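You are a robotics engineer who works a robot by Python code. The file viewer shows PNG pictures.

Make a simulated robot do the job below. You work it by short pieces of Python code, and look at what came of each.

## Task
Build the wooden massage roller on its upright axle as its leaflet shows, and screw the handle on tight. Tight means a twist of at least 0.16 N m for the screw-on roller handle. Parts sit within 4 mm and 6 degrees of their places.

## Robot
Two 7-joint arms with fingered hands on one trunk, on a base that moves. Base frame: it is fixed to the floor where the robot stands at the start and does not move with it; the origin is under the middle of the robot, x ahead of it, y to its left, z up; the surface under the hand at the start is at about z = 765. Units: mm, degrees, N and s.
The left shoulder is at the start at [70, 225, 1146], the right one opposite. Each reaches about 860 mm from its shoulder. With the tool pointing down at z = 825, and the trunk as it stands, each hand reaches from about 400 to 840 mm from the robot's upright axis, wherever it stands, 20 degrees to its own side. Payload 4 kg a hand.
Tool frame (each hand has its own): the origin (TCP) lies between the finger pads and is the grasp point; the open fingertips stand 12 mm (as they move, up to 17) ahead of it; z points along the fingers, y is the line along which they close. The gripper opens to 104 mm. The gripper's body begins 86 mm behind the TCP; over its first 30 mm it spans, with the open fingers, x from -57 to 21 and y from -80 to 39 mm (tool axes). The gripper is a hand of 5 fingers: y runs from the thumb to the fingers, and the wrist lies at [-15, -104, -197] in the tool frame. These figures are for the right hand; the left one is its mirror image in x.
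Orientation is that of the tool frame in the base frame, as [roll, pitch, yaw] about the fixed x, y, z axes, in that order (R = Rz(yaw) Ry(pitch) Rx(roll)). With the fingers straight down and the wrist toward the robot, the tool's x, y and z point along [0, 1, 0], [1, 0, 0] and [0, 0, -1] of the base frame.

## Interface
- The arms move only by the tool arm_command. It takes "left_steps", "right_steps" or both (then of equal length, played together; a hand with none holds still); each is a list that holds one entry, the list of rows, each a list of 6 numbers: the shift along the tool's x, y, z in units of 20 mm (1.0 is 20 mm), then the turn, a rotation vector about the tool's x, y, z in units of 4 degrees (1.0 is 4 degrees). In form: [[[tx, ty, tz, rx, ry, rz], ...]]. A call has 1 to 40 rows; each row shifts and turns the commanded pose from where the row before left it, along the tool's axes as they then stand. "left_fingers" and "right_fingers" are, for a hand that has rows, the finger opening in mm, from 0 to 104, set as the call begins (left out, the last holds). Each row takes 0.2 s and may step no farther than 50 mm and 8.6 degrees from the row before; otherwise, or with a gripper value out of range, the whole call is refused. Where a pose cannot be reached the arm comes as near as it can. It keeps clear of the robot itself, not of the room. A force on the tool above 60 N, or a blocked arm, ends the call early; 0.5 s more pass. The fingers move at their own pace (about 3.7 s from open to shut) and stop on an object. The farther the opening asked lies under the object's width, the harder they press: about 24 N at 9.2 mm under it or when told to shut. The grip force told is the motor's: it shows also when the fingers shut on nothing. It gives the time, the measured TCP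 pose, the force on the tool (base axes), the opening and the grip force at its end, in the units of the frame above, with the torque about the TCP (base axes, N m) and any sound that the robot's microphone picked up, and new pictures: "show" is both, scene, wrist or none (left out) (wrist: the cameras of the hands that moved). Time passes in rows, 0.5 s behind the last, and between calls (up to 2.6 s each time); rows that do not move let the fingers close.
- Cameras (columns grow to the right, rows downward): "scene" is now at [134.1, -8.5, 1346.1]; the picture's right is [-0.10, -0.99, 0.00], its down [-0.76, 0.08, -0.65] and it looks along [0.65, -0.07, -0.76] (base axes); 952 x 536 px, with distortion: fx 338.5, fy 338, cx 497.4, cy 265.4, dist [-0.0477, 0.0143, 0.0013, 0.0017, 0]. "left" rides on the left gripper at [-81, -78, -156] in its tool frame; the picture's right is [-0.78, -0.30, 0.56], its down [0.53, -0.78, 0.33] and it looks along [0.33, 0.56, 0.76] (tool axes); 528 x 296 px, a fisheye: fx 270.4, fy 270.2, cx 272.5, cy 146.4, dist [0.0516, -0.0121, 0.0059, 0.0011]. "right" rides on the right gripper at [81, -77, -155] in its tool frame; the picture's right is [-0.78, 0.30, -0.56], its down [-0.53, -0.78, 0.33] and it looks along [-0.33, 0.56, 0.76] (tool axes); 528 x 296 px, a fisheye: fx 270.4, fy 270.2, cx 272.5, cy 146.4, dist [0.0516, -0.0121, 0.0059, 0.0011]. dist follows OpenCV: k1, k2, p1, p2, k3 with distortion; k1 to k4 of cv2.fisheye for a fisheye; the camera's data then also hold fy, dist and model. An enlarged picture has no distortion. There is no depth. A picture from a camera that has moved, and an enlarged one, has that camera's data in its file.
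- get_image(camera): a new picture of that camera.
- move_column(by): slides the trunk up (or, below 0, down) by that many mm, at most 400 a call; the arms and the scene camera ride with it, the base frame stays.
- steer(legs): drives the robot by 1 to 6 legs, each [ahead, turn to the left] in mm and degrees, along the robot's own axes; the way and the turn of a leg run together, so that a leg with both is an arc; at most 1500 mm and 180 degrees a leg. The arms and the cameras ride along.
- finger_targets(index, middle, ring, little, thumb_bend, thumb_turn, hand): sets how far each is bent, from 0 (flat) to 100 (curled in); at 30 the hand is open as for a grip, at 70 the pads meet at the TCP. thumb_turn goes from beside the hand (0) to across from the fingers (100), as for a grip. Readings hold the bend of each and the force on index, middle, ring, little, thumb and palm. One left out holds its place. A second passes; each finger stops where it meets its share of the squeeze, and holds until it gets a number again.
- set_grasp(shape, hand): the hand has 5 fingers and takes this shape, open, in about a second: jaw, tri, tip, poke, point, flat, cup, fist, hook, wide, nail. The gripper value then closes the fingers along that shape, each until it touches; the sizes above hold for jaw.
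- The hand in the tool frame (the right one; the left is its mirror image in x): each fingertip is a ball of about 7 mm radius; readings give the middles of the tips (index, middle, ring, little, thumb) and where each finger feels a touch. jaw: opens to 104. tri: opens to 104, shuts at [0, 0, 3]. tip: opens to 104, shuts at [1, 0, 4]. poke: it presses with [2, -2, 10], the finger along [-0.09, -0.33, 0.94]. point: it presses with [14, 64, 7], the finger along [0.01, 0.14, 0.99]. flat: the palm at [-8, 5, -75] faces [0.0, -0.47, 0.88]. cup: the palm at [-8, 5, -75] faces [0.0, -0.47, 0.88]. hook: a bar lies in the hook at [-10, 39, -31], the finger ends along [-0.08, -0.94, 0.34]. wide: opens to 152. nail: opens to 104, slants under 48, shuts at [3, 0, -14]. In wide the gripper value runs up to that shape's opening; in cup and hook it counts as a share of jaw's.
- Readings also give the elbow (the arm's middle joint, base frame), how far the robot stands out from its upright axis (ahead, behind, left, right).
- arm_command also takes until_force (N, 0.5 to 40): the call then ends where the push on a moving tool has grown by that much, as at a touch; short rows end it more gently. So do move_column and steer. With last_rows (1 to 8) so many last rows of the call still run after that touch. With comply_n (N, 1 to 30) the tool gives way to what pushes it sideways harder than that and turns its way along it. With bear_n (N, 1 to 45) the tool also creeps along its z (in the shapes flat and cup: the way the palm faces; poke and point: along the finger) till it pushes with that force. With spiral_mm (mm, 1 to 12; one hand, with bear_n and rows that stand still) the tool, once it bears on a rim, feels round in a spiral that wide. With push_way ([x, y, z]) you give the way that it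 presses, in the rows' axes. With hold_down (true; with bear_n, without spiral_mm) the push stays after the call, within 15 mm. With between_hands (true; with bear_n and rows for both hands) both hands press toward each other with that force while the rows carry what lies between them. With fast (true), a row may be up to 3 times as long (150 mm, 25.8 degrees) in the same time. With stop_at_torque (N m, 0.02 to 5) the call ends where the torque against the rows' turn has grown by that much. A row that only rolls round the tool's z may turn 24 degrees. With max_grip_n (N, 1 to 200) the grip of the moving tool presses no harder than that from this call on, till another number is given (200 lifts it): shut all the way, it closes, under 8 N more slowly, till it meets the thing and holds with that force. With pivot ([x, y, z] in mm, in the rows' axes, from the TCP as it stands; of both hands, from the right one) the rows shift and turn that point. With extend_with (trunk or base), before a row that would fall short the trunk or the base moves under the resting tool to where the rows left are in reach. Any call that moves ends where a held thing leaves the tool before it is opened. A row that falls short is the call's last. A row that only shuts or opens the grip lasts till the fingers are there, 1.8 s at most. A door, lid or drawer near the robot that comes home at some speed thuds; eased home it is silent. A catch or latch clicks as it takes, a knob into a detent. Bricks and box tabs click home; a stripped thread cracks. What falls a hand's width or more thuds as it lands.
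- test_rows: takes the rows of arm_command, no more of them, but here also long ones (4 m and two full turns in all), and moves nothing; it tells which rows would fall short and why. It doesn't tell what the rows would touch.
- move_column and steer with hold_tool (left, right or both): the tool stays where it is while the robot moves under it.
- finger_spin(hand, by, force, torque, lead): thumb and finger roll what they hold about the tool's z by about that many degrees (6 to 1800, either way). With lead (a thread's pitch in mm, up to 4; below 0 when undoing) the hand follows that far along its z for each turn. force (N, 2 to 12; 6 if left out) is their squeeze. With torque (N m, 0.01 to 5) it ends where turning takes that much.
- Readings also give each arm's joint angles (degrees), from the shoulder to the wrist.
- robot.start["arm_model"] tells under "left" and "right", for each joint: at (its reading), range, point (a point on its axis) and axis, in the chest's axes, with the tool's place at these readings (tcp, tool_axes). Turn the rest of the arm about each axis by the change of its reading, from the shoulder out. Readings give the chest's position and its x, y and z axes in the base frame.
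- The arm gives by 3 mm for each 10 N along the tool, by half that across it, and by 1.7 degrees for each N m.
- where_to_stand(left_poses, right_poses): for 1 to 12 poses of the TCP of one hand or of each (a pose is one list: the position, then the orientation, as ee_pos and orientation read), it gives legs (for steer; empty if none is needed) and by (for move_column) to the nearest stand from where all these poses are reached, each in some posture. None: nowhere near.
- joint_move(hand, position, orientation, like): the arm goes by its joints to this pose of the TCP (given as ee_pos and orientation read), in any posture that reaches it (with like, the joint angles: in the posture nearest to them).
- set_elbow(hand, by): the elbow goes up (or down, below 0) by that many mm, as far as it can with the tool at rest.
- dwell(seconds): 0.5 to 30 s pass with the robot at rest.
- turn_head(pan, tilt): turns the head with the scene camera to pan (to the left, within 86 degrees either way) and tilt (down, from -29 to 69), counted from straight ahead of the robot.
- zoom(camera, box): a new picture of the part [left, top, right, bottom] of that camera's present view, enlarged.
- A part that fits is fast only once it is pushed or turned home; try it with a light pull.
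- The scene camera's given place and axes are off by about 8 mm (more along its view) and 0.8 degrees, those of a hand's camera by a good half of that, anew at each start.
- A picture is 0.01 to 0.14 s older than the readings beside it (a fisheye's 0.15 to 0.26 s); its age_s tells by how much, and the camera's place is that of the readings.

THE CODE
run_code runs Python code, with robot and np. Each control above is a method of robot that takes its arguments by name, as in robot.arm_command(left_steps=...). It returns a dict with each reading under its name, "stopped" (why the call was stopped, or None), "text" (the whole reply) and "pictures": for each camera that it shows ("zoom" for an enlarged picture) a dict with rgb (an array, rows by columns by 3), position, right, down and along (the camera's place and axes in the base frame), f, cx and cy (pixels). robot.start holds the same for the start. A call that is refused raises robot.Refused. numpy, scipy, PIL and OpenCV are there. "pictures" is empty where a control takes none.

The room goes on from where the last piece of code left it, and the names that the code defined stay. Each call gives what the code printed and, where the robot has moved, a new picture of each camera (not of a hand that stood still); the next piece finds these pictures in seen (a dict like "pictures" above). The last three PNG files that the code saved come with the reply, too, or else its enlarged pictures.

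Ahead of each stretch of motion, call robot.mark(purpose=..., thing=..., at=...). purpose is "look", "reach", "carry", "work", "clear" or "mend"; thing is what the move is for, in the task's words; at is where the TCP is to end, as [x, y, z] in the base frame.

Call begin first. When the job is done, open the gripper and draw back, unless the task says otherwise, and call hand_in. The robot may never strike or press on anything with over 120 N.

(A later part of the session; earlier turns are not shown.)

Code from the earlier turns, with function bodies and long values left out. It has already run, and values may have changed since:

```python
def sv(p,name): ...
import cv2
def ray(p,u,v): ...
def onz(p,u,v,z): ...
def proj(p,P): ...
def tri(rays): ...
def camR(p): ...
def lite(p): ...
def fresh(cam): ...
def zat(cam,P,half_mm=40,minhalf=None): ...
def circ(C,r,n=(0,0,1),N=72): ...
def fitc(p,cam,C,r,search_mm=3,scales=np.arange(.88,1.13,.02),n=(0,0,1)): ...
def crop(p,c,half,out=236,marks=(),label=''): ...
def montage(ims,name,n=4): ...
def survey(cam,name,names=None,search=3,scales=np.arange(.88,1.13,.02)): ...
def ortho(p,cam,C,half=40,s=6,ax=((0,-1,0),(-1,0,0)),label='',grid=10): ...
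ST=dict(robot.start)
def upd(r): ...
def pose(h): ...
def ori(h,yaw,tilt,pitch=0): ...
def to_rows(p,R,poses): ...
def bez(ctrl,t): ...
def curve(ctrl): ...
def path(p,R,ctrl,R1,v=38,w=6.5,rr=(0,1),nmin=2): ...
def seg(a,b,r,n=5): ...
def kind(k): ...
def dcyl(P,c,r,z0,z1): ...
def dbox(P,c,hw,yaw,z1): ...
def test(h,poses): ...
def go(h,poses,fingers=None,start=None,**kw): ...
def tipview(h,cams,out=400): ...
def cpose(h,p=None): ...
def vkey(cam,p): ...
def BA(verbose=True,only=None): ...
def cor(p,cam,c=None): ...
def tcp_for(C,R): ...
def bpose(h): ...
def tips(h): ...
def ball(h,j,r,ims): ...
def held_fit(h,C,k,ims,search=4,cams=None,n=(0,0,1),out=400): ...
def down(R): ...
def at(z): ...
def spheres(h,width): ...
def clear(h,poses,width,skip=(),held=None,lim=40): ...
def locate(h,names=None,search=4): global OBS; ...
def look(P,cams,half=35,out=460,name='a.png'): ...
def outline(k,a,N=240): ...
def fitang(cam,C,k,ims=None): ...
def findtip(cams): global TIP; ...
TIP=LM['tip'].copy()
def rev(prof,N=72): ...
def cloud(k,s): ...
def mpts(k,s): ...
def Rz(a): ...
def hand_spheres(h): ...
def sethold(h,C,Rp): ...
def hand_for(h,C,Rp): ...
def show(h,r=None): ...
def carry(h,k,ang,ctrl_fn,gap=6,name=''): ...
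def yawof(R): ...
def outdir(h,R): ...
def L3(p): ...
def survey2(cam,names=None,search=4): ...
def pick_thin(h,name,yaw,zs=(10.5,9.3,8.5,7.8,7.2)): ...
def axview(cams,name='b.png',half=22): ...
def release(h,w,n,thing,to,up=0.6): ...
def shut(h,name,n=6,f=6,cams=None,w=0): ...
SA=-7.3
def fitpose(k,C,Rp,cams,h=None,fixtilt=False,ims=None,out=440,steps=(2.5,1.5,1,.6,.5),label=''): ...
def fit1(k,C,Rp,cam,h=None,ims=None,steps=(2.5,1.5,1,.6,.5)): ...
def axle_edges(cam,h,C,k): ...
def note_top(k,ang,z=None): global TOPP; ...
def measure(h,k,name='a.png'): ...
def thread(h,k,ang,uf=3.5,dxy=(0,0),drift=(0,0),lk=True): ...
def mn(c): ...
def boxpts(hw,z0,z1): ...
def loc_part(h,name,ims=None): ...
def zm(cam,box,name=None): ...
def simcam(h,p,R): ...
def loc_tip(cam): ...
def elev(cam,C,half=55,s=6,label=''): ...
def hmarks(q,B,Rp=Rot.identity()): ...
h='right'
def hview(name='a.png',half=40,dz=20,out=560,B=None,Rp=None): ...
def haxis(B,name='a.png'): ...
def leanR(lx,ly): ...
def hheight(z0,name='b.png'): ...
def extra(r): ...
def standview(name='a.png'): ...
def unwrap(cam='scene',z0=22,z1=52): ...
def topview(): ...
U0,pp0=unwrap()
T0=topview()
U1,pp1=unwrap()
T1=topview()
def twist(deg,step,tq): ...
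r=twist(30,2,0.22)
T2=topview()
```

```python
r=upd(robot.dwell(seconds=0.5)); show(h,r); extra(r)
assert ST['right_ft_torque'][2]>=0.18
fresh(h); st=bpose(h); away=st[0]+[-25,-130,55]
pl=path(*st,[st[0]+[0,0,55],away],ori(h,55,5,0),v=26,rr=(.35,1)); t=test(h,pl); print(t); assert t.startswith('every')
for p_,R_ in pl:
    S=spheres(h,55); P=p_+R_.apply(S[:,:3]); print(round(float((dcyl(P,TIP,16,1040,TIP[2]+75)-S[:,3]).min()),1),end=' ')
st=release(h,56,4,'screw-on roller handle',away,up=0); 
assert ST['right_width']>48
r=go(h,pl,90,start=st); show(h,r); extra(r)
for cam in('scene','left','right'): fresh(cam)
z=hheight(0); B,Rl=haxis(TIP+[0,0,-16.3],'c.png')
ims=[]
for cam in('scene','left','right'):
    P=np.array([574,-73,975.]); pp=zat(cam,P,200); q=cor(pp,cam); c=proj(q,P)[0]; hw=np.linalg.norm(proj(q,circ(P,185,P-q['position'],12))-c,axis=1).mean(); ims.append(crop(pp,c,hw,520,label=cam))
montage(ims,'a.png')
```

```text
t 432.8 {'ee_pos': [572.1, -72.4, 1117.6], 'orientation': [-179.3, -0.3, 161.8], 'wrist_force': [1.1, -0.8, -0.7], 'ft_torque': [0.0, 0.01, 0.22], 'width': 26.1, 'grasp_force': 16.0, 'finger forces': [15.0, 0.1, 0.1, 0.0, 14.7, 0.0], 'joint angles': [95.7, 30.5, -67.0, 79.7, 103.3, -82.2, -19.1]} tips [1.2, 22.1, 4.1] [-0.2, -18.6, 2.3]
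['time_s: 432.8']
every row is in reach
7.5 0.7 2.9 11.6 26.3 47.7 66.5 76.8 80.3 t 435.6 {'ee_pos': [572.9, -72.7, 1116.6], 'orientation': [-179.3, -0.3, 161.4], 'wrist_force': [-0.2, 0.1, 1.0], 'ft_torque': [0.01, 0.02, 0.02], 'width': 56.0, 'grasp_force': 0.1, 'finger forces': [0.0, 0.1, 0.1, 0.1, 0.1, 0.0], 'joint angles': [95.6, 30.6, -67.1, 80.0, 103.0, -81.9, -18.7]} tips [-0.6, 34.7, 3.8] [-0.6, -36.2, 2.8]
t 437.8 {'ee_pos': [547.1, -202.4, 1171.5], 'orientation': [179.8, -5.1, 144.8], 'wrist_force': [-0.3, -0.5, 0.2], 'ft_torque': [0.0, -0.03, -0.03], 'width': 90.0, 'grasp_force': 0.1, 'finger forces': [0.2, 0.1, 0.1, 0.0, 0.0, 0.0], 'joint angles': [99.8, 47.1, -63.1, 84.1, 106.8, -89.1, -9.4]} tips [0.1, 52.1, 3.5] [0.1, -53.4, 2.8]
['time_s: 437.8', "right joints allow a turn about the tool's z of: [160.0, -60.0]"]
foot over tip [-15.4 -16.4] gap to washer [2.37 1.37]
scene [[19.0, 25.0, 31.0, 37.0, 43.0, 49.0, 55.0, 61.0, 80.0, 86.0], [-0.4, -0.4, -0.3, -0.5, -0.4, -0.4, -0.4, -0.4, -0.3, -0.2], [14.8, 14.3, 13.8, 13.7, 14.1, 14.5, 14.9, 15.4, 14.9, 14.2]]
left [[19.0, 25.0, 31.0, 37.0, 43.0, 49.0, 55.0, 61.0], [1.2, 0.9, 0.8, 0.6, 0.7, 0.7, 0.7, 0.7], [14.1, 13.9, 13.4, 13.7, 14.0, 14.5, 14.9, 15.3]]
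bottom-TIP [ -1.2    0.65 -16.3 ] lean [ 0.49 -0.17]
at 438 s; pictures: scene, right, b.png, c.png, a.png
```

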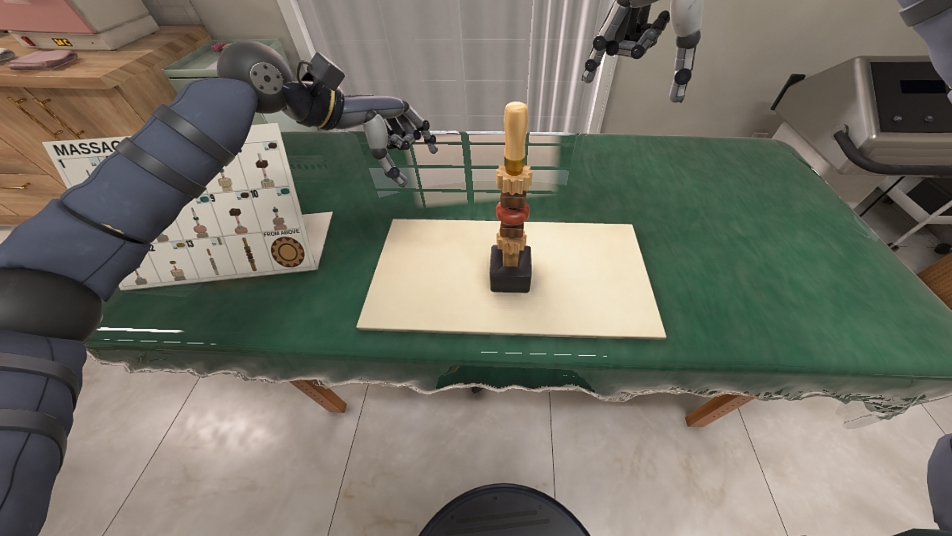

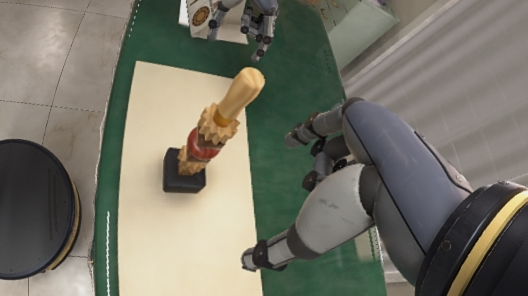

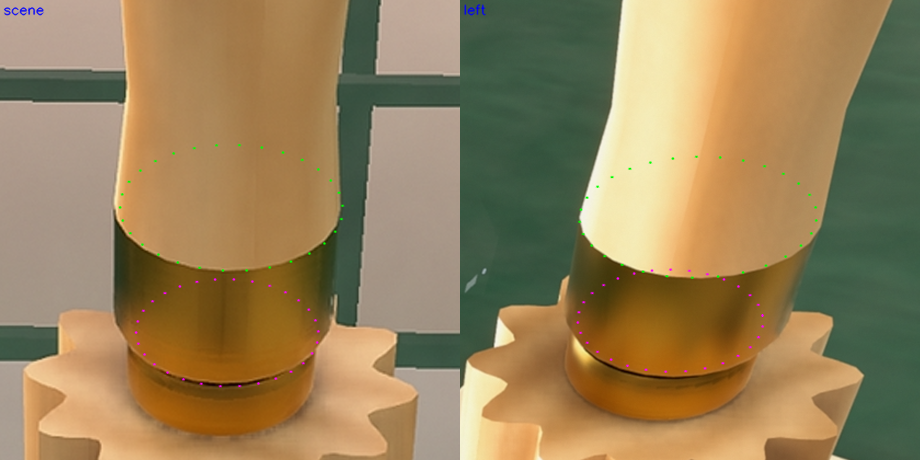

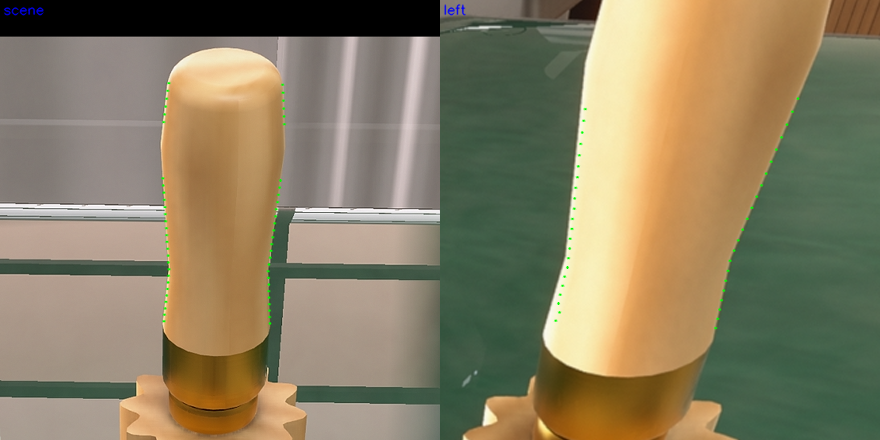

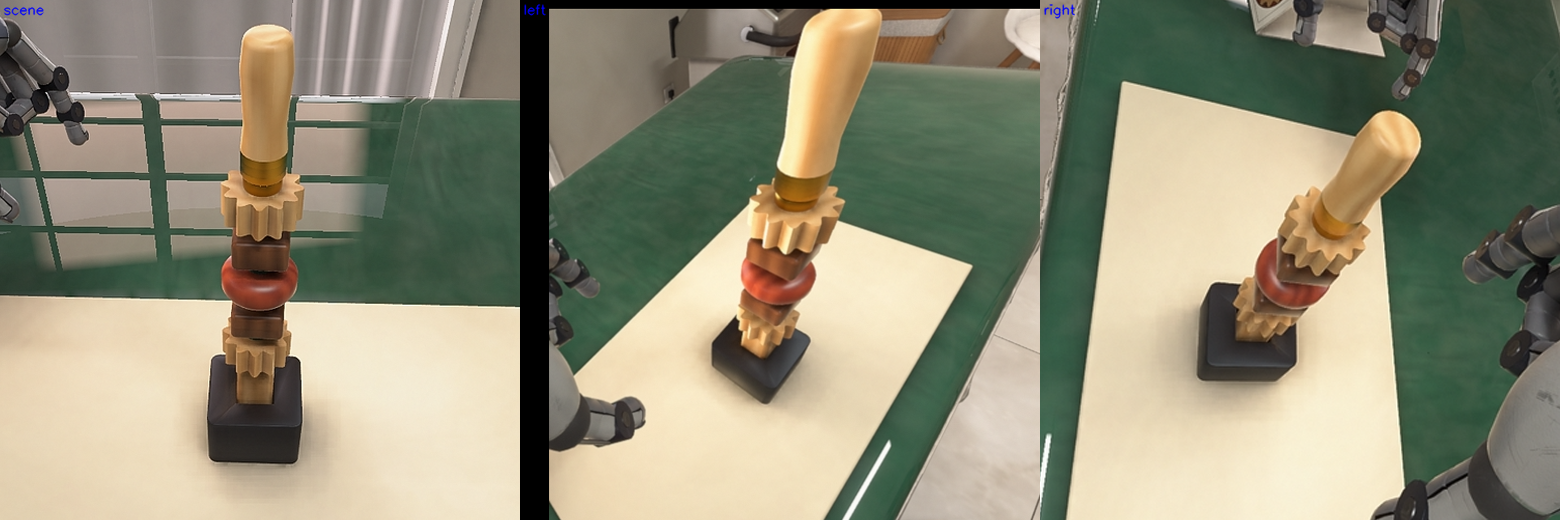

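```python
ims=[]
for k,z in(('gear',1038.2),('sq',1004.6),('sq',937.2),('gear',903.2)):
    fitpose(k,np.array([574.0,-73.1,z]),Rz(SA),('scene','right'),fixtilt=True,steps=(1.5,1,.6,.5))
for z in(1038.2,1002,935,903.2,832):
    P=np.array([574,-73.1,z]); ims.append(ortho(zat('scene',P,60),'scene',P,45,3.2,label=str(z)))
montage(ims,'a.png',5)
```

```text
gear  C [ 575.8   -73.3  1036.82] lean(x,y) [ 0. -0.] +- [0.01 0.01] ang -12.6 offs [-0.09 -0.09 -0.45  0.67] scale% [0.93 1.09]
sq  C [ 575.19  -73.69 1003.73] lean(x,y) [0. 0.] +- [0.01 0.01] ang -10.3 offs [-0.02 -0.02 -0.1   0.18] scale% [2.47 2.97]
sq  C [574.78 -73.13 936.36] lean(x,y) [-0.  0.] +- [0.01 0.01] ang -11.2 offs [-0.03 -0.02 -0.1   0.19] scale% [2.19 3.7 ]
gear  C [573.42 -73.92 903.38] lean(x,y) [-0.  0.] +- [0.01 0.01] ang -9.1 offs [-0.03 -0.02 -0.1   0.19] scale% [5.95 0.44]
at 438 s; pictures: a.png
```

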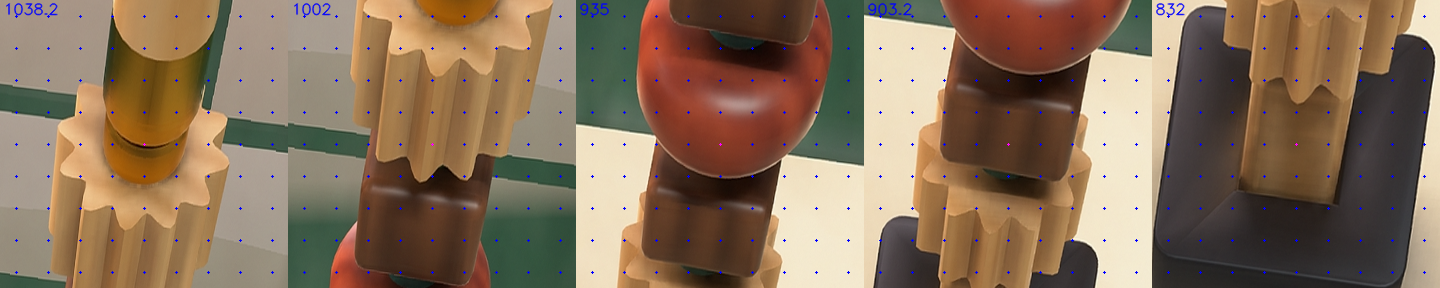

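Request:
hand_in()

```text
Handed in.
```

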